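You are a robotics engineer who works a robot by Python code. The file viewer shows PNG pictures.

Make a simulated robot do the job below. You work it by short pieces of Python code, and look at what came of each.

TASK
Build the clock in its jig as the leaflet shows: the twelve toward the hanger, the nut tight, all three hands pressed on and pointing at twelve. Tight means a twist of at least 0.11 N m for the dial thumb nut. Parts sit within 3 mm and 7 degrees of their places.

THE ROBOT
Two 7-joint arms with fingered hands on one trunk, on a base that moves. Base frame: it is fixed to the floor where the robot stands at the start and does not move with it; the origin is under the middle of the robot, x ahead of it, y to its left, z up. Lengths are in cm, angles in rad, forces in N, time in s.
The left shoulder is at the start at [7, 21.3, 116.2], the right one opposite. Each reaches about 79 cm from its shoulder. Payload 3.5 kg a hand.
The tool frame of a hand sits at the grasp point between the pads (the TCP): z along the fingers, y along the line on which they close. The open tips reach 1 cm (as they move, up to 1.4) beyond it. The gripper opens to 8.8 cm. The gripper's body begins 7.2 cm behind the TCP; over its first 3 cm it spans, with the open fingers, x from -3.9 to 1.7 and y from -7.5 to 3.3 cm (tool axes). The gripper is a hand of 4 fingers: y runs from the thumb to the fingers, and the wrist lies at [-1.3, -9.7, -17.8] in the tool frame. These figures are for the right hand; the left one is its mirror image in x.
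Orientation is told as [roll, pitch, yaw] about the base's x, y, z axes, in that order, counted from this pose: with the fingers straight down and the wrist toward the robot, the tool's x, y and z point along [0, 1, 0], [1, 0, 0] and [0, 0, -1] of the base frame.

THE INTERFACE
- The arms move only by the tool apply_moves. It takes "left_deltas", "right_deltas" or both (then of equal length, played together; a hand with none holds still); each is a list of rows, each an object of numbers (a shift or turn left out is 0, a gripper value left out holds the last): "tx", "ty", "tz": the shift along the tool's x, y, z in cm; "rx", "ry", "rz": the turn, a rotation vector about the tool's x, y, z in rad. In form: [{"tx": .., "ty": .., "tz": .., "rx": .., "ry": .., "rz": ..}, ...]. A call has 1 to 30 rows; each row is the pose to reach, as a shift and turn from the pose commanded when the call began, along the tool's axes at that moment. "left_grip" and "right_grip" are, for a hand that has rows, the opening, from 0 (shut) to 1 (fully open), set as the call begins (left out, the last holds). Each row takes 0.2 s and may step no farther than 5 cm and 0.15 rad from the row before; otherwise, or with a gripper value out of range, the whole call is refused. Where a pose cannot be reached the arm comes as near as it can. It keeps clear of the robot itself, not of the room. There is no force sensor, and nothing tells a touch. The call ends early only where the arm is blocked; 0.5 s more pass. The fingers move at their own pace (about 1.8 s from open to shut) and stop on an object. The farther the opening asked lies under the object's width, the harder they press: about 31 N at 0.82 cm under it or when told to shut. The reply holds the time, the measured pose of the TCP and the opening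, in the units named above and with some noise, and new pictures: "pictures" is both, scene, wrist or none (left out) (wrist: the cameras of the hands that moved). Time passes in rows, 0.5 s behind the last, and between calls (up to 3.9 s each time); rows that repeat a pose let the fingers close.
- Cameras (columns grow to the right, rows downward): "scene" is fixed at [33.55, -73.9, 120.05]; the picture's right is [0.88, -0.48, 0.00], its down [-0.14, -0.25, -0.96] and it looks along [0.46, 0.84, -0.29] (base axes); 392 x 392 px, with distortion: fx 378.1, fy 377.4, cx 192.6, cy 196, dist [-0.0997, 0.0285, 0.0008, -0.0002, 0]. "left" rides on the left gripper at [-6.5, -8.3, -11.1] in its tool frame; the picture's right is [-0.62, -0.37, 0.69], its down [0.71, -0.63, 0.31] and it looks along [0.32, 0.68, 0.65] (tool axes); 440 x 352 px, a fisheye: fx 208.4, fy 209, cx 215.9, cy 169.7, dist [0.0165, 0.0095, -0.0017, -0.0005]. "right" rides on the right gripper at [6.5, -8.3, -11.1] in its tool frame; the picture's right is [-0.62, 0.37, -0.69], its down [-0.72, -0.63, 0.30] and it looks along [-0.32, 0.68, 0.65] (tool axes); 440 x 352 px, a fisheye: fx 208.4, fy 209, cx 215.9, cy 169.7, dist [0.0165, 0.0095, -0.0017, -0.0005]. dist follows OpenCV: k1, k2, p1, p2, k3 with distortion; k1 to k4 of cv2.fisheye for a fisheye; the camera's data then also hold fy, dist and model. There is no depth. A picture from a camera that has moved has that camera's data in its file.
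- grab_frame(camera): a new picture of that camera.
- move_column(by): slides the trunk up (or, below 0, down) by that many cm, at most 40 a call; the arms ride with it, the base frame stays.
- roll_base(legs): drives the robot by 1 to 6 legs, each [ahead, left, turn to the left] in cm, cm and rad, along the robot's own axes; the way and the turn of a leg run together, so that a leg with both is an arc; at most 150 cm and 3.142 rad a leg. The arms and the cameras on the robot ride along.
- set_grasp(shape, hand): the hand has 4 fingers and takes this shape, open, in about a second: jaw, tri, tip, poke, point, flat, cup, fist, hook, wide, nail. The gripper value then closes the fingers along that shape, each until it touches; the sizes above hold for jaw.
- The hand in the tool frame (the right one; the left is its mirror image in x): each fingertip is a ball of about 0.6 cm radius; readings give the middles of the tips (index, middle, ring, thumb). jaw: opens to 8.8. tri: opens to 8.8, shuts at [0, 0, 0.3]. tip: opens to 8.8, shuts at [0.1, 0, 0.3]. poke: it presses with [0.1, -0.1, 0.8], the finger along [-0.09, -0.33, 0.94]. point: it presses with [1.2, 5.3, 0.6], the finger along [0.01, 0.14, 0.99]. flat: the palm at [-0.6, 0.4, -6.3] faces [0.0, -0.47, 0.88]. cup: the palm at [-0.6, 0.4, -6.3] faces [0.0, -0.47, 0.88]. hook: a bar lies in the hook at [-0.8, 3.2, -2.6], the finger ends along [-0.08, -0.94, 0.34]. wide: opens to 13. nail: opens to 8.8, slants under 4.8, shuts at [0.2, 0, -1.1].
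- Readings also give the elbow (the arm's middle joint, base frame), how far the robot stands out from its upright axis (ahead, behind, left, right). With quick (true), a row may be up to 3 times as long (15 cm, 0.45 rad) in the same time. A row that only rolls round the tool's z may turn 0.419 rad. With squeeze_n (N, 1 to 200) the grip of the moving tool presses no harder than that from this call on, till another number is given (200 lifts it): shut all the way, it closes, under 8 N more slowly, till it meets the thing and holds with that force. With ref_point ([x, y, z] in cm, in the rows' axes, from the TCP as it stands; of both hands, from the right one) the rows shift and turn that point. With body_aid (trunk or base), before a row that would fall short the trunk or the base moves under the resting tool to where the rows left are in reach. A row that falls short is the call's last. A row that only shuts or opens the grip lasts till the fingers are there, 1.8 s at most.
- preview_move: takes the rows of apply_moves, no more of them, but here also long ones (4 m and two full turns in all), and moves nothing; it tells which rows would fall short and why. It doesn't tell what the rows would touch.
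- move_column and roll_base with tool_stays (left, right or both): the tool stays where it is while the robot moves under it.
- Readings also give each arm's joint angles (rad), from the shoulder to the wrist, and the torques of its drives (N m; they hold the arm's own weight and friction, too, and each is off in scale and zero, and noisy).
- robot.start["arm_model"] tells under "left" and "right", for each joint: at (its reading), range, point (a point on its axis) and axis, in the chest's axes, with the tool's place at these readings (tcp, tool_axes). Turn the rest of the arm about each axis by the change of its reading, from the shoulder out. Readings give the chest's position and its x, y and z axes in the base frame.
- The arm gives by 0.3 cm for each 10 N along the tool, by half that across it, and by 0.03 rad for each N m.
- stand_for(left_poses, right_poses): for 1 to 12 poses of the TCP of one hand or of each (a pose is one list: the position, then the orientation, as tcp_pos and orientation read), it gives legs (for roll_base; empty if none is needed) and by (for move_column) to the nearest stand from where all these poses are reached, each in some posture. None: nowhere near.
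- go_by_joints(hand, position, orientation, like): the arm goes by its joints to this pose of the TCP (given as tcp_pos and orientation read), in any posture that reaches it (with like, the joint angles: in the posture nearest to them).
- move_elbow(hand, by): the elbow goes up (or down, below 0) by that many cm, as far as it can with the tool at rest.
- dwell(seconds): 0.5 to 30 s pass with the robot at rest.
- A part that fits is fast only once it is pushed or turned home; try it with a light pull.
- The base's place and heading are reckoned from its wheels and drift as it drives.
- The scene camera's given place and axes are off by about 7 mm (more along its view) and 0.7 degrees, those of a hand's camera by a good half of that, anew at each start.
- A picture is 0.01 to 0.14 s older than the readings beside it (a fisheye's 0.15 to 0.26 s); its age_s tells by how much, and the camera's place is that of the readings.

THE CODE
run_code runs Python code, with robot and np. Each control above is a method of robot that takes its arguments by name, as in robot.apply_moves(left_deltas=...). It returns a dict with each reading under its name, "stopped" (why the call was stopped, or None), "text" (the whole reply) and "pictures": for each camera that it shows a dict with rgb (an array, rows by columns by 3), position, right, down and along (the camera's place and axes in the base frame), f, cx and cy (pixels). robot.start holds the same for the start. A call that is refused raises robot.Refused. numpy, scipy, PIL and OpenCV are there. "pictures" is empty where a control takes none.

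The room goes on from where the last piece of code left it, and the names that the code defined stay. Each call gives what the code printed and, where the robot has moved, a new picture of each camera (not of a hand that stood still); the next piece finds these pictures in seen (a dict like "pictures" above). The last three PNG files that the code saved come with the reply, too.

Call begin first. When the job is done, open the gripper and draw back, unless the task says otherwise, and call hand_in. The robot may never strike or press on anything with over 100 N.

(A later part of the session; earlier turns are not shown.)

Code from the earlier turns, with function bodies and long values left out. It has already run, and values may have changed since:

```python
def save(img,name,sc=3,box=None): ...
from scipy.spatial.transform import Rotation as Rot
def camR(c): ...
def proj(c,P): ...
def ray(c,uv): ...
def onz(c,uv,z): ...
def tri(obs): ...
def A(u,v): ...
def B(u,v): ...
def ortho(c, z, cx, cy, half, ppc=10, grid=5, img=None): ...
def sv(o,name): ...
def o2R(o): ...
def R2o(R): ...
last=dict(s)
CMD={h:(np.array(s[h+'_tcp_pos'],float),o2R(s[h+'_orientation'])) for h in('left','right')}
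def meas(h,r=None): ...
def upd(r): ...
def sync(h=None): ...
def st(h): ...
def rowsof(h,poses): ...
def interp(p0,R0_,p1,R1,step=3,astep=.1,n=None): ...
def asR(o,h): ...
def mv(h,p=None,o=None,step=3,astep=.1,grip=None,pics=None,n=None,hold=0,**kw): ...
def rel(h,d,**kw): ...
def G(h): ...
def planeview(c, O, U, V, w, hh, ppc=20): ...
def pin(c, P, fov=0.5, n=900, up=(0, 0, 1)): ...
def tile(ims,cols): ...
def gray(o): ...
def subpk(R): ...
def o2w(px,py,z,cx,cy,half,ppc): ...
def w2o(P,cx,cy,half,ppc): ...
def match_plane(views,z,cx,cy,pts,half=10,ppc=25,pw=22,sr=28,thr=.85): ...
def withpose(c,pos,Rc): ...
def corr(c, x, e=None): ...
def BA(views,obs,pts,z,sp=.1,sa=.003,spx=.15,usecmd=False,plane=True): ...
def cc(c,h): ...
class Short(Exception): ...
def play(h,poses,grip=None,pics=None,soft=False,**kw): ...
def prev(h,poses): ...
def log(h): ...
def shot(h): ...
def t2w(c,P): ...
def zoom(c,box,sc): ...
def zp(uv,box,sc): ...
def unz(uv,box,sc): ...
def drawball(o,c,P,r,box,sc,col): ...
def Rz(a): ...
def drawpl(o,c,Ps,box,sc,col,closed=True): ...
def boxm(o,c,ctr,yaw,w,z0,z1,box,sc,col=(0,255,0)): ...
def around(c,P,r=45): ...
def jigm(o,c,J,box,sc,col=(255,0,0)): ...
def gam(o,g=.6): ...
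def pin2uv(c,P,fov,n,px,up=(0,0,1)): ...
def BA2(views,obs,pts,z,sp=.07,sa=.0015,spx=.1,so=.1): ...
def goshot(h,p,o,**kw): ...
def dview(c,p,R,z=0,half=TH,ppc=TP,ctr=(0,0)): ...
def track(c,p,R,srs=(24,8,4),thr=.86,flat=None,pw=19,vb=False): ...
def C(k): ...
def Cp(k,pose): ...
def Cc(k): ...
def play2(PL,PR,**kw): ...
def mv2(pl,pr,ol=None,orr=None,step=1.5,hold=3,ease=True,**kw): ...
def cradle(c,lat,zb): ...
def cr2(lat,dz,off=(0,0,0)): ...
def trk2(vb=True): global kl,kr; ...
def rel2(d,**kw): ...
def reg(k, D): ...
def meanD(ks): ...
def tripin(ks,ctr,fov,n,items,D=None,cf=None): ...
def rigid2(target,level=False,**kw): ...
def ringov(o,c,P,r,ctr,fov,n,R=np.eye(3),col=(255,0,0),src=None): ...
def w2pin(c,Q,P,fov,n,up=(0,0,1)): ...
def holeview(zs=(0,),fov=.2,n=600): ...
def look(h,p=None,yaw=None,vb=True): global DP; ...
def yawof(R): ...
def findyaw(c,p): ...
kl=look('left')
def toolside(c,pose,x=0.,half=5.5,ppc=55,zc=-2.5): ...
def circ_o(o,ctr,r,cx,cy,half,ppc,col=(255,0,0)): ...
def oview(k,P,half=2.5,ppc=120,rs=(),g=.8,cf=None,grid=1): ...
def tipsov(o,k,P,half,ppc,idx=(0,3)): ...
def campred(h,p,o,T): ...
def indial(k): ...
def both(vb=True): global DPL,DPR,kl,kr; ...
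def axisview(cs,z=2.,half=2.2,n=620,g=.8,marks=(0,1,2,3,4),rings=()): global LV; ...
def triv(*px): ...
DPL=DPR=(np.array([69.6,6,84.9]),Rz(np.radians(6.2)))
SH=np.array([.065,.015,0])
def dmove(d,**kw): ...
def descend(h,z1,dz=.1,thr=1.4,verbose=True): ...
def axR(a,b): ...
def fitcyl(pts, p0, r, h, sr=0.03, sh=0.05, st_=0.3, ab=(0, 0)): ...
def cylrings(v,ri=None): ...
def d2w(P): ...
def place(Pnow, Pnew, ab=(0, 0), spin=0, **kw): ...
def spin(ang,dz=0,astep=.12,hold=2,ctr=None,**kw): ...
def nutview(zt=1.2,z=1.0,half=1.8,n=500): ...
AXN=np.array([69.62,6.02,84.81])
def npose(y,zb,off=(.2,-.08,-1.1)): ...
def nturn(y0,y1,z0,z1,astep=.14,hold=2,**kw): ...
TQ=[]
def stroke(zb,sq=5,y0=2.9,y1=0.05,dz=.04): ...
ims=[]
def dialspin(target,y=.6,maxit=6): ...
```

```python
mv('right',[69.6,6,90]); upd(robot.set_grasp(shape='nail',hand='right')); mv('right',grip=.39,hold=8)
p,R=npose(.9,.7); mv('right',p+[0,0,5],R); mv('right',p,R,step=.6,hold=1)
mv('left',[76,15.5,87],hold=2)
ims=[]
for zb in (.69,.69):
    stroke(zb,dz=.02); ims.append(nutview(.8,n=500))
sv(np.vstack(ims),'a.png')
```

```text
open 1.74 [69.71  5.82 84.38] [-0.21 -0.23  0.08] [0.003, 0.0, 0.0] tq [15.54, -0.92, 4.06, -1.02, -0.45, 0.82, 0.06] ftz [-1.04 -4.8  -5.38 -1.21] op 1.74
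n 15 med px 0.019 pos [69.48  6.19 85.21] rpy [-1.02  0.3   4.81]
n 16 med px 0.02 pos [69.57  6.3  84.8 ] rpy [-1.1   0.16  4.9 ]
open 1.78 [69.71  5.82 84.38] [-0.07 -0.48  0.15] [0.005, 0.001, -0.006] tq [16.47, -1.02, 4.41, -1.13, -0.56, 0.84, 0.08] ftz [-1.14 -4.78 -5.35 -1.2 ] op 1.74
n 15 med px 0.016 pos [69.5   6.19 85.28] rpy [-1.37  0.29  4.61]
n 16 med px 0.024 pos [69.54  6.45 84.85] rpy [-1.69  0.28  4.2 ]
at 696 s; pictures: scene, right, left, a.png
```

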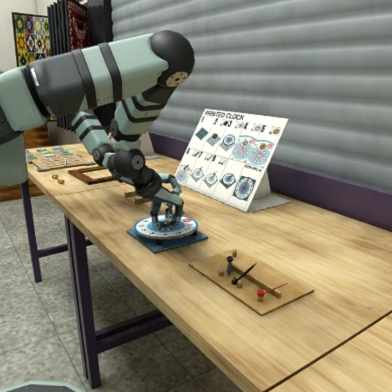

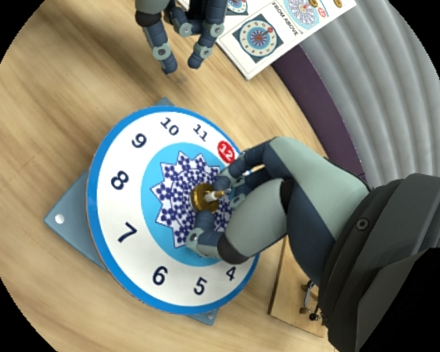

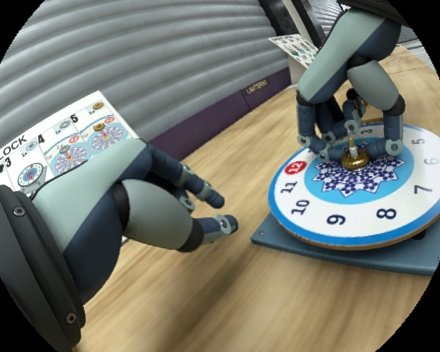

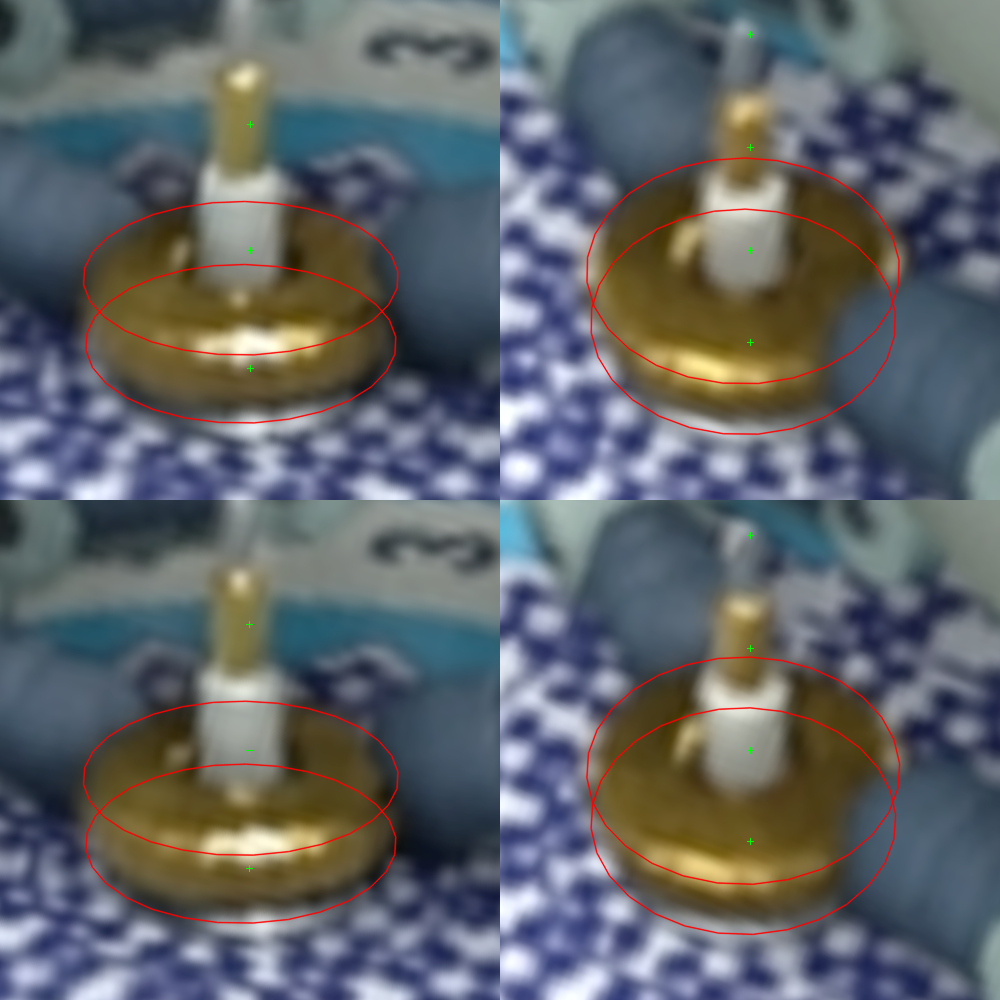

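```python
AM=robot.start['arm_model']
def fk(h,q=None):
    m=AM[h]; q=np.array(last[h+'_joint angles'] if q is None else q); T=np.eye(3); t=np.zeros(3); ax=[];pt=[]
    for i in range(7):
        a=T@np.array(m['axis'][i]); a/=np.linalg.norm(a); p=T@np.array(m['point'][i])+t; ax.append(a);pt.append(p)
        Rr=Rot.from_rotvec(a*(q[i]-m['at'][i])).as_matrix(); T=Rr@T; t=Rr@(t-p)+p
    tcp=T@np.array(m['tcp'])+t; Cx=np.array(last['chest axes']).T; c0=np.array(last['chest position'])
    return [Cx@a for a in ax],[c0+Cx@p for p in pt],c0+Cx@tcp
SIG=np.array([.55,.35,.15,.3,.08,.15,.015])
def wrench(h,dtau,P,smxy=.05):
    ax,pt,tcp=fk(h); P=np.array(P)+(tcp-np.array(last[h+'_tcp_pos']))
    Jt=np.array([np.r_[np.cross(a,(P-p)/100),a] for a,p in zip(ax,pt)])
    A_=np.vstack([Jt/SIG[:,None],np.eye(6)[3:5]/smxy]); b=np.r_[np.array(dtau)/SIG,0,0]
    w,*_=np.linalg.lstsq(A_,b,rcond=None); sd=np.sqrt(np.diag(np.linalg.inv(A_.T@A_)))
    return w,sd
print(fk('right')[2],last['right_tcp_pos'],last['right_joint angles']); print(np.array(TQ)); base=np.mean(TQ[:8],0)
for t in TQ:
    w,sd=wrench('right',np.array(t)-base,AXN+[0,0,.6]); print(w[:3],np.round(w[3:],3).tolist())
print('sd',np.round(sd,3).tolist())
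mv('right',grip=.42,hold=6); log('right'); print(wrench('right',np.array(last['right_joint torques'])-base,AXN)[0])
sv(nutview(.8,n=600),'a.png')
```

```text
[69.21  5.51 84.64] [69.64, 5.34, 84.53] [1.895, 0.244, 0.901, 2.171, 1.068, 0.675, 0.265]
[[15.17 -0.48  2.74 -0.53  0.11  0.27 -0.09]
 [16.32 -0.3   3.02 -0.67  0.23  0.42 -0.09]
 [16.4  -0.1   2.87 -0.87  0.28  0.55 -0.07]
 [15.17 -0.31  3.11 -0.85  0.2   0.26 -0.06]
 [16.43 -0.38  3.03 -0.88  0.24  0.35 -0.07]
 [16.18  0.2   2.98 -0.77  0.16  0.22 -0.09]
 [15.87 -0.25  2.86 -0.94  0.28  0.3  -0.09]
 [16.61  0.32  3.22 -0.55  0.12  0.62 -0.07]
 [15.54 -0.92  4.06 -1.02 -0.45  0.82  0.06]
 [16.47 -1.02  4.41 -1.13 -0.56  0.84  0.08]]
[-0.13  0.35 -1.74] [-0.001, -0.005, -0.003]
[-0.2  -0.14  0.56] [-0.0, -0.003, 0.015]
[ 0.61 -0.23  0.05] [0.003, -0.006, -0.003]
[-0.25  0.19 -0.09] [-0.009, 0.003, -0.03]
[-0.   -0.08  0.46] [-0.005, 0.002, -0.01]
[-0.22 -0.02 -0.  ] [0.003, 0.01, 0.01]
[ 0.26 -0.19 -0.37] [-0.006, 0.003, 0.003]
[-0.07  0.12  1.14] [0.015, -0.004, 0.019]
[ 1.26  3.26 -0.95] [0.001, -0.011, -0.062]
[1.19 3.67 0.09] [0.0, -0.005, -0.061]
sd [0.827, 0.433, 1.017, 0.049, 0.049, 0.04]
[69.71  5.82 84.38] [-0.2  -0.2  -0.07] [0.001, 0.001, -0.003] tq [15.98, 0.08, 3.19, -0.61, 0.14, 0.58, -0.05] ftz [-1.07 -4.04 -4.69 -1.08] op 3.89
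[-0.03  0.23  0.65  0.01 -0.01 -0.02]
n 15 med px 0.024 pos [69.52  6.11 85.22] rpy [-0.16  0.34  4.66]
n 16 med px 0.027 pos [69.58  6.19 84.77] rpy [ 0.01 -0.01  4.89]
at 699 s; pictures: scene, right, a.png
```

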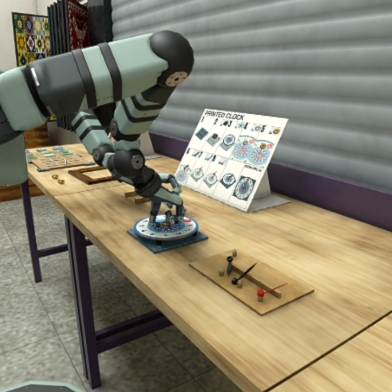

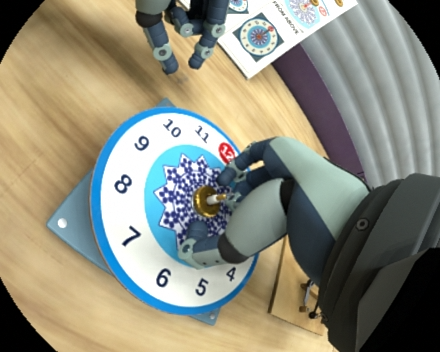

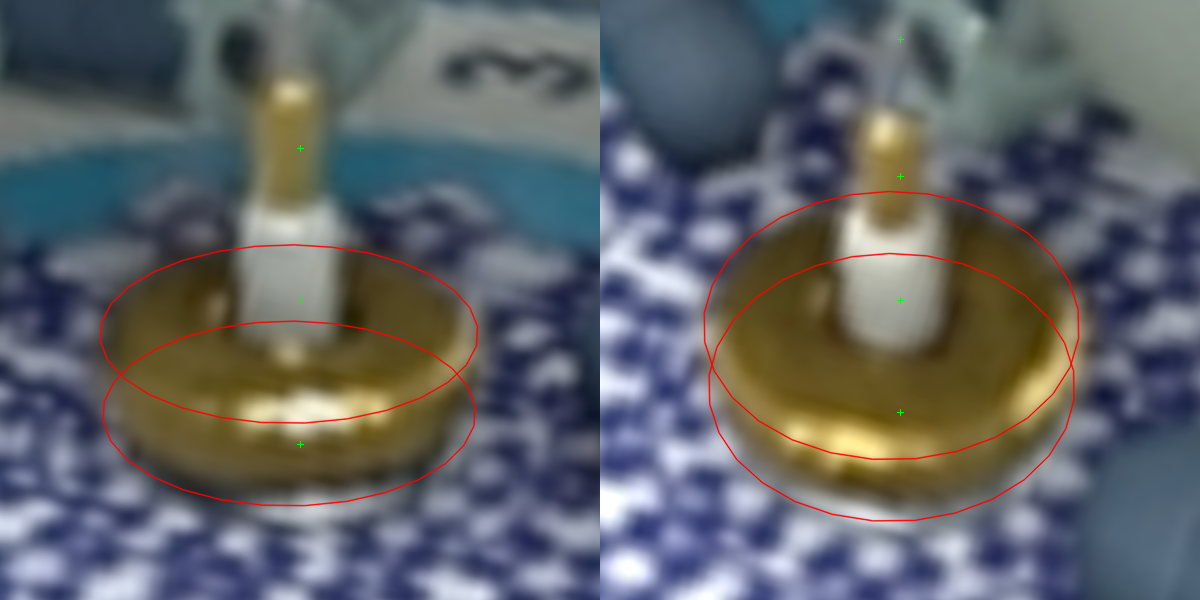

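```python
AXN=np.array([69.58,6.17,84.8])
YS=np.arange(1.0,-.01,-.1)
def sweep(off,zb,ys,cb=None):
    out=[]
    for y in ys:
        play('right',[npose(y,zb,off)]*2); t=[last['right_joint torques']]
        for i in range(2): upd(robot.dwell(seconds=.5)); t.append(last['right_joint torques'])
        out.append(np.mean(t,0))
        if cb and cb(y,out[-1]): break
    return out
OFF=(.1,-.08,-1.1)
mv('right',*npose(1.2,.69,OFF),astep=.12,hold=1); mv('right',*npose(1.1,.69,OFF),hold=1)
B1=sweep(OFF,.69,YS); BASE={round(y,1):b for y,b in zip(YS,B1)}; print(np.array(B1))
def mon(y,t,lim=.2):
    global DPL
    w,sd=wrench('right',t-BASE[round(y,1)],AXN+[0,0,.6]); k=shot('left'); a=track(Cc(k),*DPL,flat=.03,srs=(10,4)); DPL=a or DPL
    e=np.degrees(Rot.from_matrix(DPL[1]).as_euler('xyz')); ft=np.array(last['right_fingertips'])
    print(round(y,1),'F',w[:3],'Mz %.3f +-%.3f'%(w[5],sd[5]),'dial',DPL[0],e,'tips',ft[0],ft[3])
    return -w[5]>lim or np.hypot(e[0],e[1])>2.2
mv('right',*npose(1.2,.69,OFF),astep=.12,hold=1); mv('right',*npose(1.1,.69,OFF),hold=1)
mv('right',grip=0,squeeze_n=14,hold=6); print(last['right_opening'])
o=sweep(OFF,.69,YS,mon); sv(nutview(.8,n=600),'a.png')
```

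```text
[[15.83 -1.09  3.88 -0.4  -0.65  0.11 -0.06]
 [15.94 -1.17  3.85 -0.19 -0.64  0.19 -0.04]
 [14.94 -0.79  3.35 -0.13 -0.4   0.22 -0.08]
 [15.43 -1.23  3.61 -0.12 -0.51  0.27 -0.05]
 [15.15 -0.71  3.44 -0.14 -0.44  0.29 -0.07]
 [15.87 -0.81  3.6  -0.3  -0.42  0.44 -0.05]
 [15.94 -0.69  3.55 -0.47 -0.27  0.49 -0.06]
 [16.07 -0.53  3.47 -0.58 -0.16  0.5  -0.05]
 [16.1  -0.33  3.3  -0.61 -0.03  0.55 -0.06]
 [16.01 -0.23  3.18 -0.62  0.1   0.57 -0.06]
 [16.08 -0.17  3.06 -0.65  0.2   0.52 -0.06]]
1.53
1.0 F [ 0.61 -0.73 -1.36] Mz -0.031 +-0.039 dial [69.55  6.07 85.21] [-0.18  0.27  3.63] tips [ 0.22  1.32 -0.97] [ 0.19 -1.51 -1.04]
0.9 F [ 2.73 -1.35 -0.82] Mz -0.060 +-0.038 dial [69.57  6.04 85.2 ] [-0.14  0.34  3.84] tips [ 0.3   1.32 -0.98] [ 0.22 -1.55 -1.11]
0.8 F [ 3.85 -1.53 -0.8 ] Mz -0.128 +-0.038 dial [69.59  6.02 85.2 ] [-0.19  0.31  3.9 ] tips [ 0.3   1.32 -0.98] [-0.01 -1.62 -1.06]
0.7 F [ 2.49 -2.96 -0.06] Mz -0.083 +-0.038 dial [69.56  6.01 85.21] [-0.25  0.35  3.78] tips [ 0.3   1.32 -0.98] [ 0.49 -1.6  -1.22]
0.6 F [ 3.33 -3.34 -0.35] Mz -0.066 +-0.039 dial [69.6   5.97 85.2 ] [-0.17  0.3   4.53] tips [ 0.3   1.32 -0.98] [ 0.51 -1.59 -1.05]
0.5 F [ 1.53 -3.35 -0.44] Mz -0.036 +-0.039 dial [69.59  5.95 85.23] [0.43 0.37 4.59] tips [ 0.3   1.32 -0.98] [ 0.29 -1.58 -1.03]
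0.4 F [ 1.55 -3.42 -0.03] Mz -0.039 +-0.039 dial [69.59  5.95 85.21] [0.13 0.35 4.56] tips [ 0.3   1.32 -0.98] [ 0.23 -1.56 -1.12]
0.3 F [ 3.04 -3.24 -1.22] Mz -0.042 +-0.039 dial [69.61  5.94 85.21] [0.14 0.37 4.55] tips [ 0.32  1.18 -0.97] [ 0.15 -1.56 -1.07]
0.2 F [-0.33 -3.59  0.37] Mz -0.104 +-0.040 dial [69.58  5.94 85.22] [0.26 0.33 4.25] tips [ 0.3  1.3 -1. ] [ 0.15 -1.56 -1.07]
0.1 F [ 1.79 -2.63 -0.56] Mz -0.118 +-0.040 dial [69.58  5.96 85.22] [0.4  0.31 3.89] tips [ 0.31  1.18 -1.09] [ 0.15 -1.56 -1.07]
0.0 F [-2.43 -5.87  1.43] Mz -0.089 +-0.040 dial [69.5   5.92 85.22] [-0.09  0.25  4.55] tips [ 0.39  1.14 -1.13] [ 0.51 -1.5  -1.21]
n 12 med px 0.038 pos [69.5   5.92 85.22] rpy [-0.1   0.24  4.55]
n 13 med px 0.024 pos [69.52  5.73 84.82] rpy [-0.25  0.36  4.29]
at 745 s; pictures: scene, right, a.png
```

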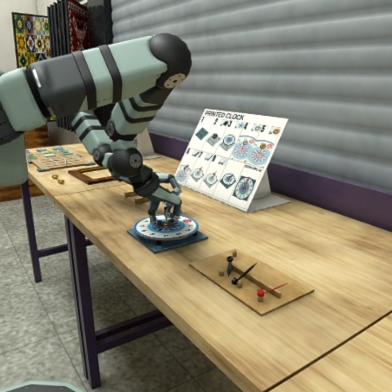

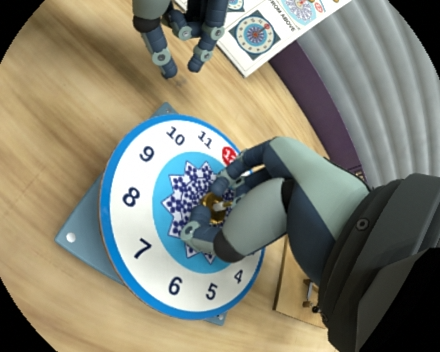

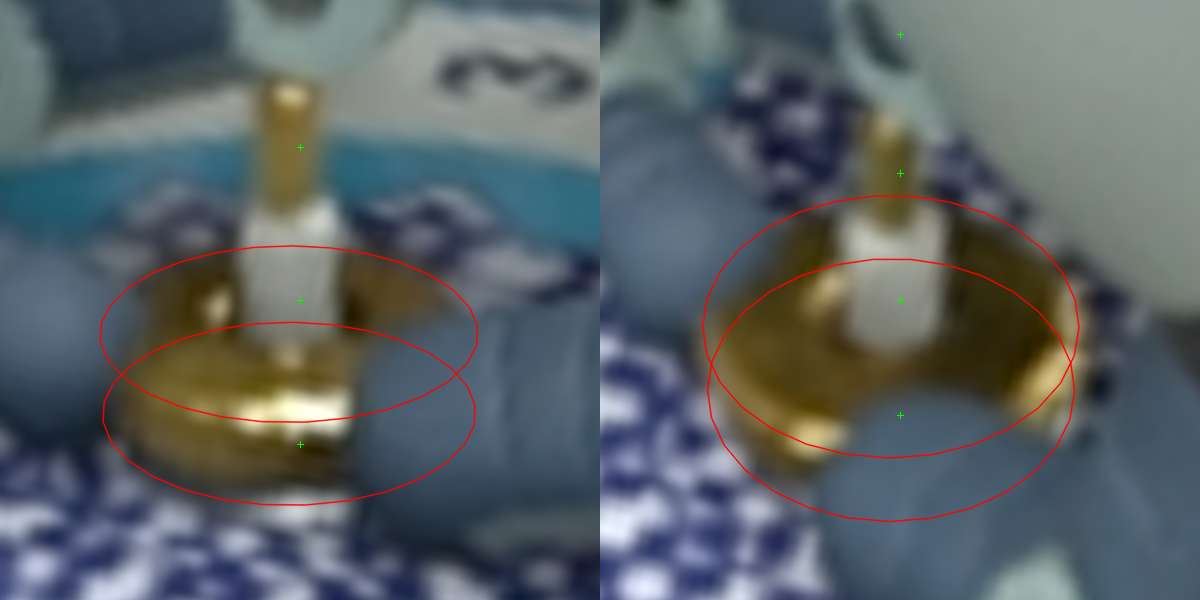

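```python
mv('right',grip=.42,hold=5); mv('right',*npose(0,.72,OFF)); rel('right',[0,0,5],step=.8)
upd(robot.set_grasp(shape='tri',hand='right')); mv('right',grip=.39,hold=8); print(last['right_opening'],last['right_fingertips'])
OFF=(0,-.1,.3)
p,R=npose(1.1,.62,OFF); mv('right',p+[0,0,4],R,hold=2); both()
AXN=d2w([SH[0],SH[1],0]); print(AXN)
p,R=npose(1.1,.62,OFF); mv('right',p+[0,0,.5],R,step=.6,hold=2); log('right'); descend('right',p[2]-.3,.1,1.2); print(CMD['right'][0][2]-.3-AXN[2])
sv(nutview(.8,n=600,half=2.4),'a.png')
```

```text
3.48 [[0.7, 2.26, 0.27], [-0.75, 2.34, 0.24], [-2.08, -0.58, -4.62], [0.0, -2.39, 0.23]]
n 24 med px 0.026 pos [69.5   6.05 85.22] rpy [-0.27  0.32  4.59]
n 23 med px 0.04 pos [69.49  6.14 84.92] rpy [-0.2  -0.02  4.78]
[69.56  6.16 84.92]
[69.6   6.25 86.34] [-0.05 -0.37 -0.08] [0.0, 0.0, -0.003] tq [15.69, -1.02, 4.23, -0.36, -0.72, 0.06, -0.06] ftz [ 0.27  0.24 -4.62  0.23] op 3.48
[69.6   6.25 86.24] [-0.08 -0.32 -0.06] [-0.001, -0.0, -0.002] tq [15.29, -0.72, 4.06, -0.02, -0.79, 0.17, -0.08] ftz [ 0.27  0.24 -4.62  0.23] op 3.48
[69.6   6.25 86.14] [-0.16 -0.08 -0.  ] [-0.0, 0.001, -0.002] tq [15.29, -1.27, 4.21, -0.65, -0.73, 0.11, -0.04] ftz [ 0.27  0.24 -4.62  0.23] op 3.48
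[69.6   6.25 86.04] [-0.21 -0.26 -0.05] [-0.0, 0.001, -0.002] tq [15.26, -1.23, 4.16, -0.65, -0.75, 0.15, -0.05] ftz [ 0.27  0.24 -4.62  0.23] op 3.48
[69.6   6.25 85.94] [-0.11 -0.13 -0.  ] [-0.0, 0.001, -0.002] tq [15.32, -1.24, 4.14, -0.58, -0.74, 0.12, -0.05] ftz [ 0.27  0.24 -4.62  0.23] op 3.48
[69.6   6.25 85.84] [-0.1  -0.23  0.03] [-0.001, -0.0, -0.002] tq [15.33, -0.6, 4.03, 0.07, -0.75, 0.15, -0.08] ftz [ 0.27  0.24 -4.62  0.23] op 3.48
[69.6   6.25 85.74] [-0.13 -0.26  0.08] [0.001, -0.0, -0.004] tq [15.06, -0.67, 3.81, 0.11, -0.66, 0.1, -0.09] ftz [ 0.27  0.24 -4.62  0.23] op 3.48
[69.6   6.25 85.64] [-0.07 -0.17  0.16] [0.003, -0.001, -0.004] tq [13.74, -1.42, 3.43, -0.51, -0.51, 0.12, -0.08] ftz [ 0.27  0.24 -4.62  0.23] op 3.48
contact at 85.64
0.42000000000004434
n 13 med px 0.023 pos [69.5   6.04 85.21] rpy [-0.28  0.36  4.57]
n 15 med px 0.037 pos [69.53  6.17 84.71] rpy [-0.27  0.02  4.85]
at 763 s; pictures: scene, right, a.png
```

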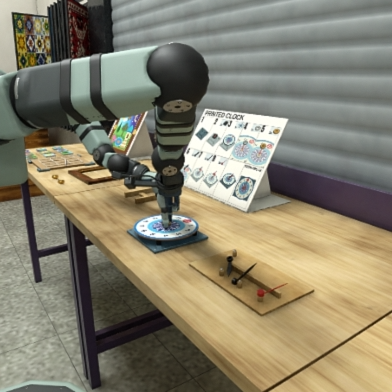

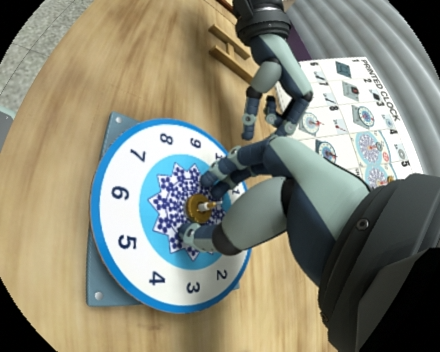

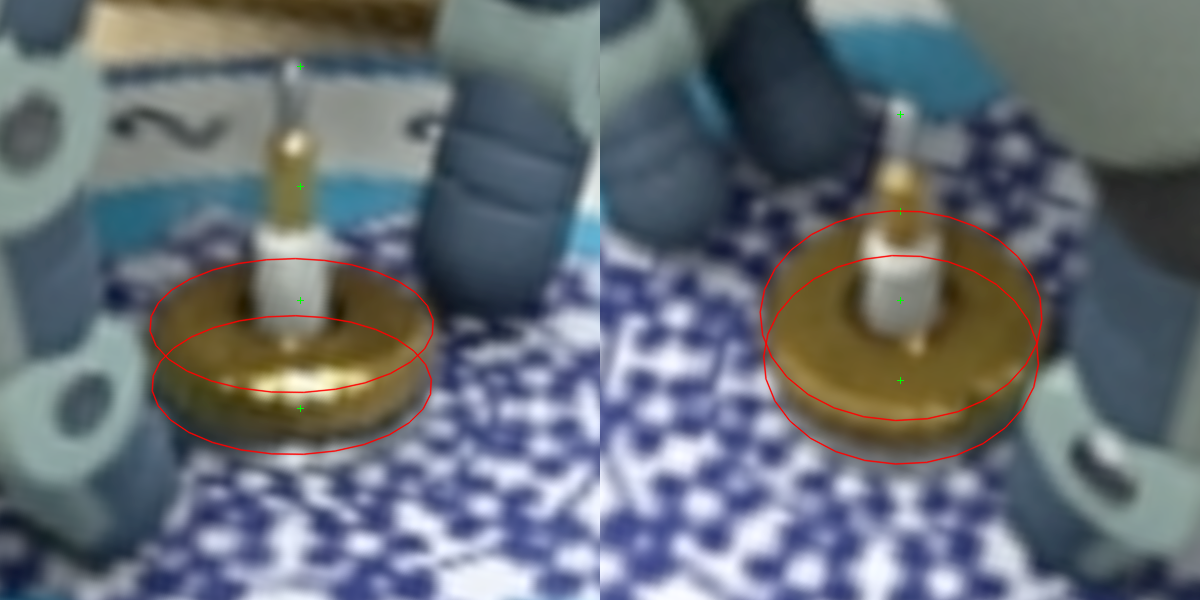

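```python
AXN=np.array([69.55,6.13,84.92]); OFF=(0,-.1,.3)
mv('right',*npose(1.2,.8,OFF),hold=1); mv('right',*npose(1.1,.8,OFF),hold=1)
B1=sweep(OFF,.8,YS); BASE={round(y,1):b for y,b in zip(YS,B1)}
mv('right',*npose(1.2,.8,OFF),astep=.12,hold=1); mv('right',*npose(1.1,.57,OFF),step=.2,hold=1)
mv('right',grip=0,squeeze_n=18,hold=6); print(last['right_opening'],last['right_fingertips']); a=nutview(.8,n=600,half=2.4)
o=sweep(OFF,.57,YS,mon); sv(np.vstack([a,nutview(.8,n=600,half=2.4)]),'a.png')
```

```text
1.49 [[0.73, 1.23, 0.31], [-0.76, 1.22, 0.27], [-2.12, -0.52, -5.24], [-0.01, -1.45, 0.19]]
n 16 med px 0.03 pos [69.51  6.12 85.22] rpy [-0.25  0.32  4.01]
n 17 med px 0.045 pos [69.51  6.24 84.82] rpy [-0.46  0.01  4.22]
1.0 F [ 0.43  0.54 -0.42] Mz -0.034 +-0.038 dial [69.54  6.12 85.21] [-0.31  0.3   3.5 ] tips [0.82 1.11 0.36] [ 0.02 -1.6   0.12]
0.9 F [ 1.78  0.44 -0.49] Mz -0.107 +-0.038 dial [69.55  6.09 85.21] [-0.31  0.33  3.44] tips [0.74 1.08 0.25] [-0.11 -1.53  0.24]
0.8 F [-2.58  0.94  0.44] Mz -0.030 +-0.038 dial [69.5   6.13 85.25] [-0.48 -0.14  3.48] tips [0.75 1.14 0.34] [-0.11 -1.53  0.24]
0.7 F [ 0.03  0.66 -0.13] Mz -0.069 +-0.038 dial [69.54  6.1  85.21] [-0.31  0.31  3.49] tips [0.75 1.14 0.34] [ 0.18 -1.48  0.19]
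0.6 F [ 3.13 -0.43 -0.41] Mz -0.089 +-0.038 dial [69.57  6.06 85.21] [-0.19  0.42  3.58] tips [0.77 1.12 0.31] [-0.13 -1.71  0.21]
0.5 F [ 4.4  -0.45 -2.02] Mz -0.081 +-0.038 dial [69.58  6.04 85.22] [0.05 0.56 3.64] tips [0.64 0.99 0.32] [-0.25 -1.59  0.23]
0.4 F [ 2.81 -1.07 -0.21] Mz -0.104 +-0.038 dial [69.56  6.04 85.23] [0.17 0.65 3.47] tips [0.73 1.08 0.38] [-0.04 -1.7   0.22]
0.3 F [ 3.64 -0.49 -1.75] Mz -0.121 +-0.038 dial [69.57  6.05 85.22] [0.06 0.53 3.46] tips [0.73 1.08 0.38] [-0.04 -1.7   0.22]
0.2 F [ 3.38 -0.87 -1.55] Mz -0.130 +-0.039 dial [69.56  6.04 85.23] [0.13 0.56 3.43] tips [0.73 1.08 0.38] [-0.04 -1.7   0.22]
0.1 F [ 3.21 -0.92 -0.  ] Mz -0.124 +-0.039 dial [69.56  6.03 85.24] [0.19 0.65 3.43] tips [0.73 1.08 0.38] [-0.04 -1.7   0.22]
0.0 F [ 3.25 -0.31  0.29] Mz -0.113 +-0.040 dial [69.56  6.03 85.24] [0.16 0.66 3.45] tips [0.73 1.08 0.38] [-0.04 -1.7   0.22]
n 16 med px 0.025 pos [69.56  6.03 85.24] rpy [0.16 0.66 3.45]
n 17 med px 0.03 pos [69.57  6.   84.78] rpy [0.21 0.54 3.48]
at 807 s; pictures: scene, right, a.png
```

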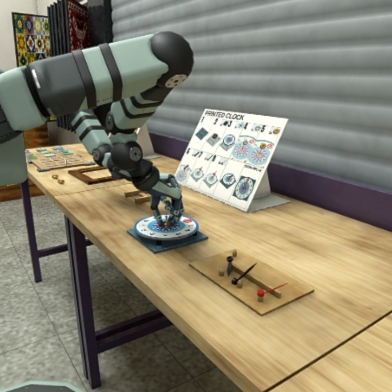

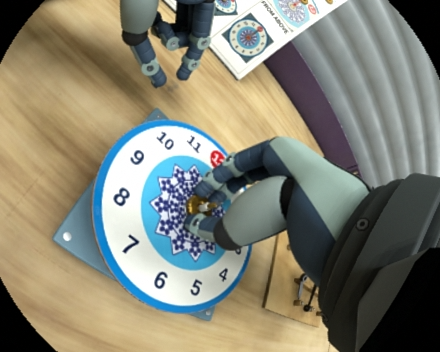

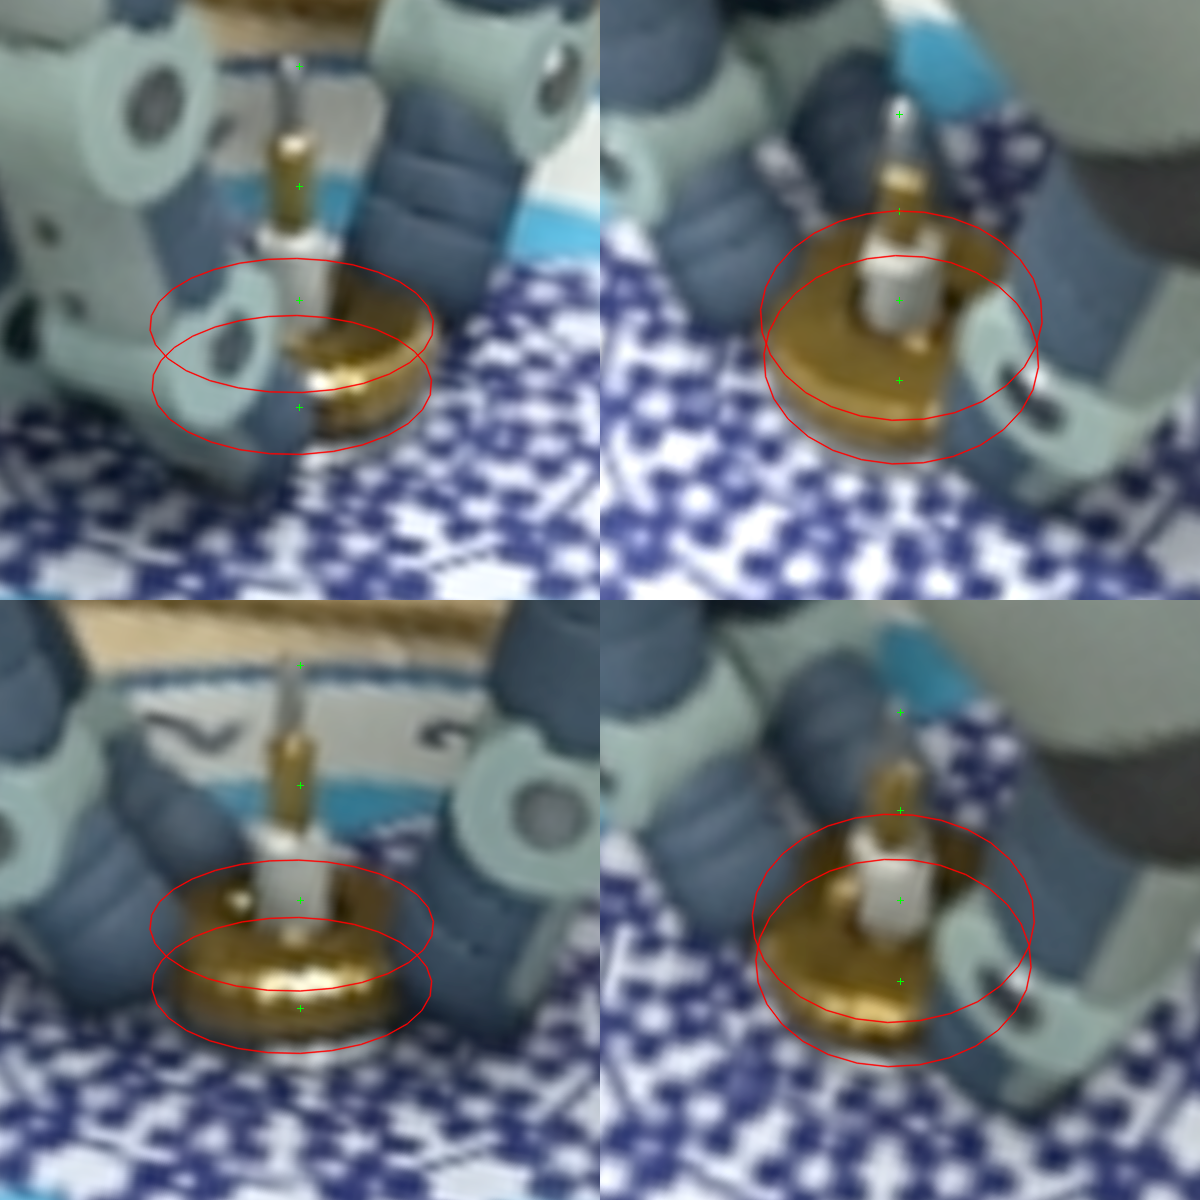

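```python
def tighten(sq,lim=.22,zb=.57):
    mv('right',grip=.4,hold=5); mv('right',*npose(R2o(CMD['right'][1])[2],.8,OFF)); mv('right',*npose(1.2,.8,OFF),astep=.12,hold=1); mv('right',*npose(1.1,zb,OFF),step=.2,hold=1)
    mv('right',grip=0,squeeze_n=sq,hold=8); print(last['right_opening'],last['right_fingertips'])
    return sweep(OFF,zb,YS,lambda y,t:mon(y,t,lim))
AXN=np.array([69.53,6.15,84.92])
o=tighten(30); print(np.array(o)-np.array(B1)[:len(o)]); sv(nutview(.8,n=600,half=2.4),'a.png')
```

```text
0.93 [[0.79, 0.93, 0.32], [-0.84, 1.27, 0.41], [-2.12, -0.63, -5.31], [-0.1, -1.4, 0.22]]
1.0 F [ 7.2   0.42 -3.21] Mz -0.204 +-0.038 dial [69.65  6.13 85.24] [-0.3   0.98  4.37] tips [0.65 1.03 0.31] [-0.23 -1.49  0.17]
track lost 2
0.9 F [-4.9  -7.18 -2.01] Mz -0.033 +-0.039 dial [69.65  6.13 85.24] [-0.3   0.98  4.37] tips [ 0.5  -0.2   0.09] [ 1.47  1.23 -0.76]
track lost 2
0.8 F [-6.53 -7.26 -2.94] Mz -0.029 +-0.039 dial [69.65  6.13 85.24] [-0.3   0.98  4.37] tips [ 0.46 -0.31  0.08] [ 1.47  1.38 -0.8 ]
track lost 2
0.7 F [-8.32 -7.67 -0.64] Mz -0.038 +-0.038 dial [69.65  6.13 85.24] [-0.3   0.98  4.37] tips [ 0.46 -0.31  0.08] [ 1.47  1.38 -0.8 ]
track lost 2
0.6 F [-10.83  -8.3    0.17] Mz -0.060 +-0.038 dial [69.65  6.13 85.24] [-0.3   0.98  4.37] tips [ 0.46 -0.31  0.08] [ 1.47  1.38 -0.8 ]
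track lost 1
0.5 F [-13.49  -9.02   0.13] Mz -0.085 +-0.039 dial [69.65  6.13 85.24] [-0.3   0.98  4.37] tips [ 0.46 -0.31  0.08] [ 1.47  1.38 -0.8 ]
track lost 0
0.4 F [-13.83  -8.97   1.18] Mz -0.087 +-0.038 dial [69.65  6.13 85.24] [-0.3   0.98  4.37] tips [ 0.53 -0.43  0.01] [ 1.39  2.   -1.27]
track lost 1
0.3 F [-16.19  -8.51   0.83] Mz -0.138 +-0.038 dial [69.65  6.13 85.24] [-0.3   0.98  4.37] tips [ 0.53 -0.43  0.01] [ 1.39  2.   -1.27]
track lost 0
0.2 F [-17.27  -9.06   0.85] Mz -0.194 +-0.039 dial [69.65  6.13 85.24] [-0.3   0.98  4.37] tips [ 0.52 -0.65  0.01] [ 1.34  1.82 -1.07]
track lost 0
0.1 F [-19.76  -8.21   1.15] Mz -0.287 +-0.039 dial [69.65  6.13 85.24] [-0.3   0.98  4.37] tips [ 0.52 -0.65  0.01] [ 1.38  1.9  -1.21]
[[ 1.24  0.53  0.2  -3.15 -0.05  1.53 -0.  ]
 [-3.11  0.94 -3.43  0.84  2.29 -0.59 -0.1 ]
 [-4.52  1.29 -4.03  1.56  2.42 -1.03 -0.1 ]
 [-3.85  1.08 -3.68  2.3   2.23 -1.36 -0.09]
 [-4.35  1.16 -3.96  3.19  2.27 -1.86 -0.1 ]
 [-5.7   1.14 -4.4   4.07  2.34 -2.59 -0.12]
 [-5.05  1.02 -4.    4.18  2.05 -2.75 -0.19]
 [-6.04  0.77 -3.95  4.94  1.66 -3.5  -0.18]
 [-6.43  0.43 -4.02  5.08  1.54 -3.92 -0.23]
 [-7.07  0.2  -3.49  5.79  0.91 -4.38 -0.18]]
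track lost 3
n 23 med px 0.031 pos [68.61  5.39 84.98] rpy [ 1.63 -4.9   4.68]
at 832 s; pictures: scene, right, a.png
```

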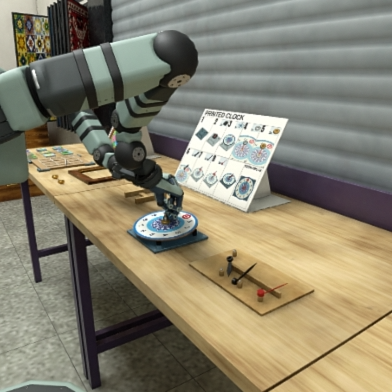

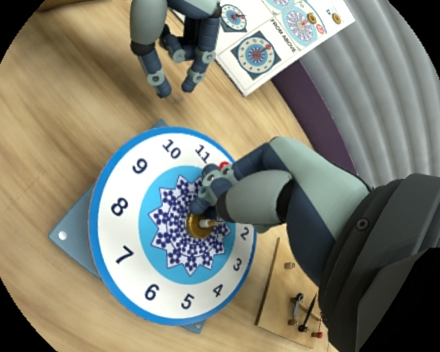

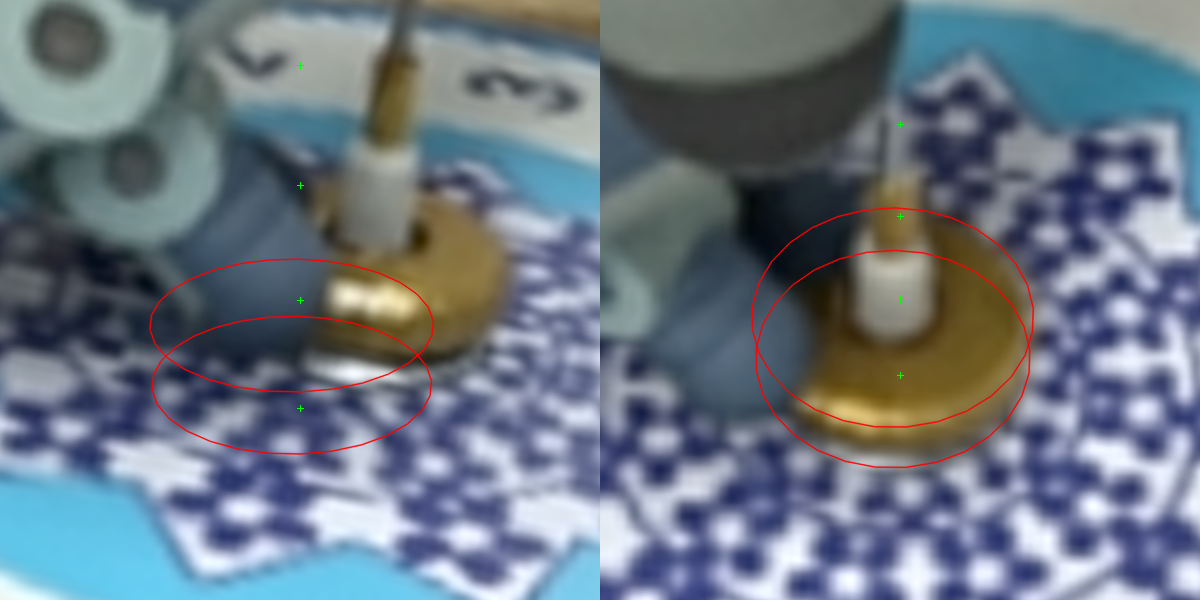

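```python
def wr(): 
    w,_=wrench('right',np.array(last['right_joint torques'])-BASE[0.1],AXN+[0,0,.6]); print('F',w[:3],'tips',last['right_fingertips'])
mv('right',squeeze_n=2,hold=3); wr()
rel('right',[.5,.25,0],step=.25,hold=2); wr()
kr=shot('right'); a=track(Cc(kr),*DPR,vb=True); DPR=a or DPR
sv(gam(zoom(kr,(150,140,280,270),6),.8),'a.png')
```

```text
F [-9.61 -5.42 -1.32] tips [[0.59, -0.18, 0.2], [-0.72, 0.48, 0.36], [-2.16, -0.42, -5.39], [1.28, 1.5, -0.8]]
F [-4.69 -2.37 -0.73] tips [[0.58, -0.3, 0.21], [-0.72, 0.48, 0.36], [-2.12, -0.43, -5.03], [1.51, 0.6, -0.24]]
n 21 med px 0.038 pos [69.41  5.82 84.64] rpy [-0.27  0.3   4.72]
at 835 s; pictures: scene, right, a.png
```

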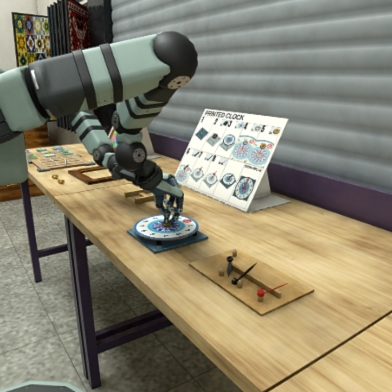

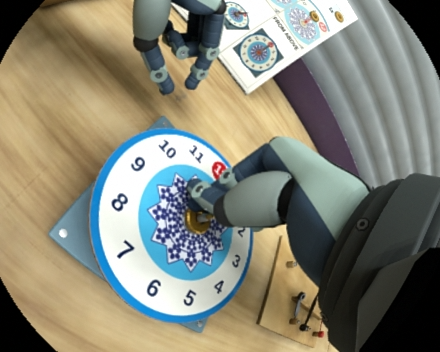

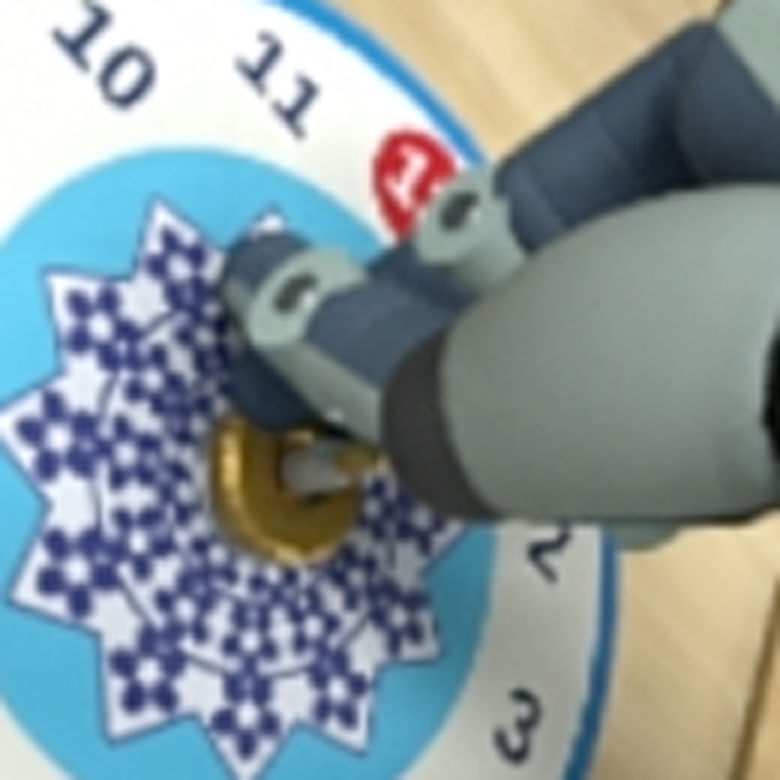

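```python
rel('right',[.8,1.0,.1],step=.3,hold=2); wr()
rel('right',[0,0,5],step=.6,hold=2); wr()
mv('right',grip=.6,hold=8,squeeze_n=200); print(last['right_fingertips'],last['right_opening'])
mv('right',[73,3,91],[0,0,.7],hold=4)
DPL=(np.array([69.55,6.05,85.2]),Rz(np.radians(4.6))); DPR=(np.array([69.55,6.05,84.85]),Rz(np.radians(4.6)))
sv(nutview(.85,z=1.3,n=600,half=2.2),'a.png')
sv(gam(tile([dview(Cc(k),*k['D'],z=-2.0,half=10,ppc=30) for k in (kl,kr)],2),.8),'b.png')
```

```text
F [ 1.17  0.31 -1.09] tips [[0.54, -0.4, 0.1], [-0.69, 0.11, 0.29], [-2.12, -0.43, -5.03], [1.51, 0.55, -0.2]]
F [ 1.3   0.4  -0.52] tips [[0.54, -0.4, 0.1], [-0.69, 0.11, 0.29], [-2.12, -0.43, -5.03], [1.51, 0.55, -0.2]]
[[0.66, 3.18, 0.43], [-0.72, 3.18, 0.31], [-2.04, -0.62, -4.59], [0.04, -3.31, 0.31]] 5.36
n 25 med px 0.023 pos [69.5   6.04 85.22] rpy [-0.24  0.34  4.53]
n 30 med px 0.024 pos [69.49  6.05 84.82] rpy [-0.28 -0.02  4.65]
at 844 s; pictures: scene, right, a.png, b.png
```

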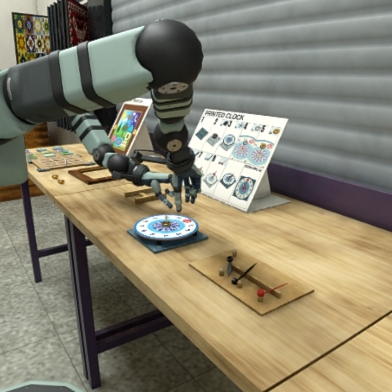

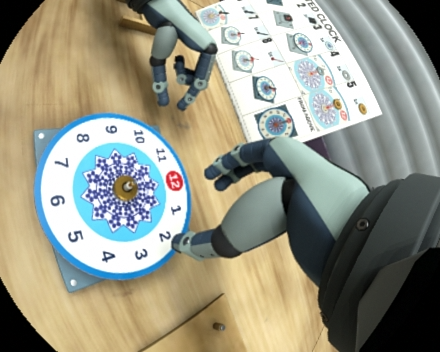

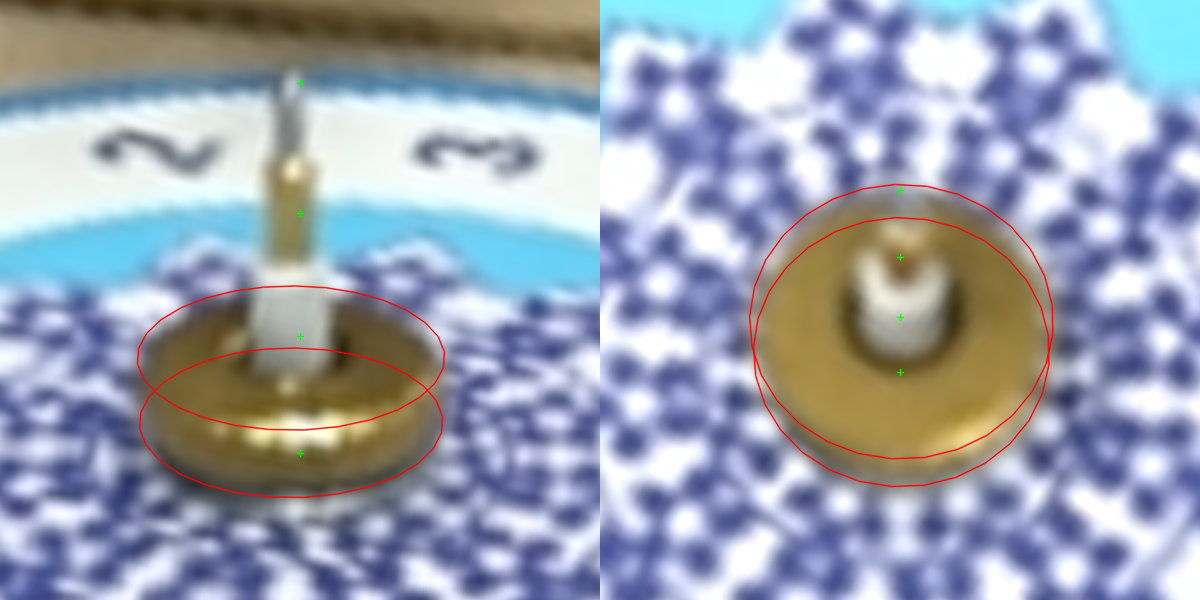

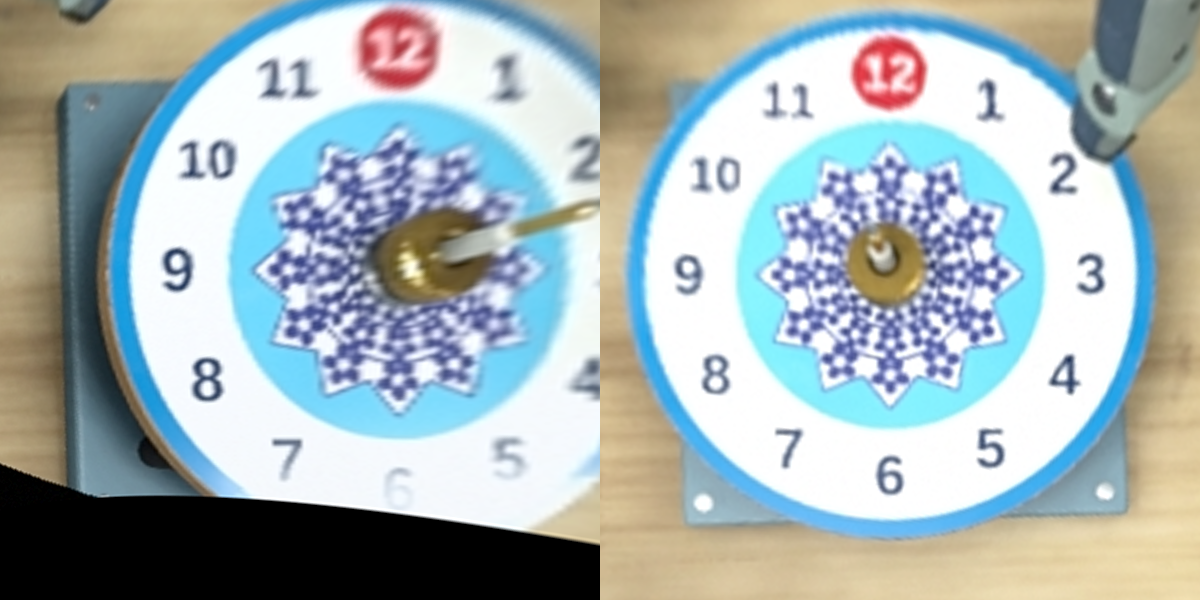

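```python
def mon(y,t,lim=.2):
    global DPL
    w,sd=wrench('right',t-BASE[round(y,1)],AXN+[0,0,.6]); k=shot('left'); a=track(Cc(k),*DPL,flat=.03,srs=(10,4)); DPL=a or DPL
    e=np.degrees(Rot.from_matrix(DPL[1]).as_euler('xyz')); ft=np.array(last['right_fingertips']); Ft=CMD['right'][1].T@w[:3]
    print(round(y,1),'Ftool',Ft,'Mz %.3f'%w[5],'d7 %.3f'%(t-BASE[round(y,1)])[6],'dial',DPL[0],e,'tips',ft[0,:2],ft[1,:2],ft[3])
    return a is None or -w[5]>lim or np.hypot(e[0],e[1])>1.6 or abs(ft[3,0])>.45 or np.hypot(*w[:2])>8
mv('right',grip=.4,hold=4)
AXN=np.array([69.53,6.10,84.92])
p,R=npose(1.2,.8,OFF); mv('right',p+[0,0,4],R); mv('right',p,R,step=.7,hold=1); mv('right',*npose(1.1,.55,OFF),step=.2,hold=1)
mv('right',grip=0,squeeze_n=12,hold=6); mv('right',squeeze_n=22,hold=4); print(last['right_opening'],last['right_fingertips'])
BASE[1.1]=BASE[1.0]; bad=mon(1.1,np.array(last['right_joint torques']))
if not bad: o=sweep(OFF,.55,YS,lambda y,t:mon(y,t,.2))
mv('right',squeeze_n=5,hold=2); print(last['right_fingertips'])
```

```text
1.38 [[0.67, 1.14, 0.29], [-0.53, 1.1, 0.39], [-2.09, -0.44, -5.55], [-0.06, -1.66, 0.23]]
1.1 Ftool [ 1.62 -1.26 -1.3 ] Mz 0.047 d7 0.010 dial [69.48  6.1  85.22] [-0.23  0.33  4.56] tips [0.67 1.14] [-0.53  1.1 ] [-0.06 -1.66  0.23]
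1.0 Ftool [ 1.56 -0.53 -0.73] Mz 0.016 d7 0.043 dial [69.49  6.18 85.24] [-0.57  0.25  4.43] tips [0.7  1.32] [-0.88  0.89] [-0.01 -1.42  0.21]
0.9 Ftool [ 1.55  0.09 -0.82] Mz -0.022 d7 0.070 dial [69.49  6.19 85.25] [-1.02  0.25  4.51] tips [0.7  1.32] [-0.88  0.89] [-0.12 -1.52  0.08]
0.8 Ftool [ 2.86 -0.61 -0.65] Mz -0.031 d7 0.113 dial [69.48  6.2  85.27] [-1.1   0.25  4.46] tips [0.76 1.17] [-0.88  0.89] [-0.14 -1.46  0.26]
0.7 Ftool [ 3.34 -1.01 -0.73] Mz -0.051 d7 0.140 dial [69.48  6.19 85.25] [-0.98  0.25  4.44] tips [0.76 1.17] [-0.88  0.89] [-0.18 -1.55  0.23]
0.6 Ftool [ 4.05 -2.73 -1.94] Mz -0.091 d7 0.183 dial [69.48  6.21 85.32] [-1.56  0.24  4.03] tips [1.03 1.17] [-0.88  0.89] [-0.05 -1.53  0.17]
0.5 Ftool [ 9.06 -2.16  0.09] Mz -0.006 d7 0.250 dial [69.48  6.34 85.33] [-1.68  0.25  4.35] tips [0.42 1.37] [-0.88  0.51] [ 0.07 -1.44  0.21]
[[0.67, 1.4, 0.28], [-0.66, 1.02, 0.27], [-2.09, -0.44, -5.55], [-0.09, -1.53, 0.39]]
at 864 s; pictures: scene, right
```

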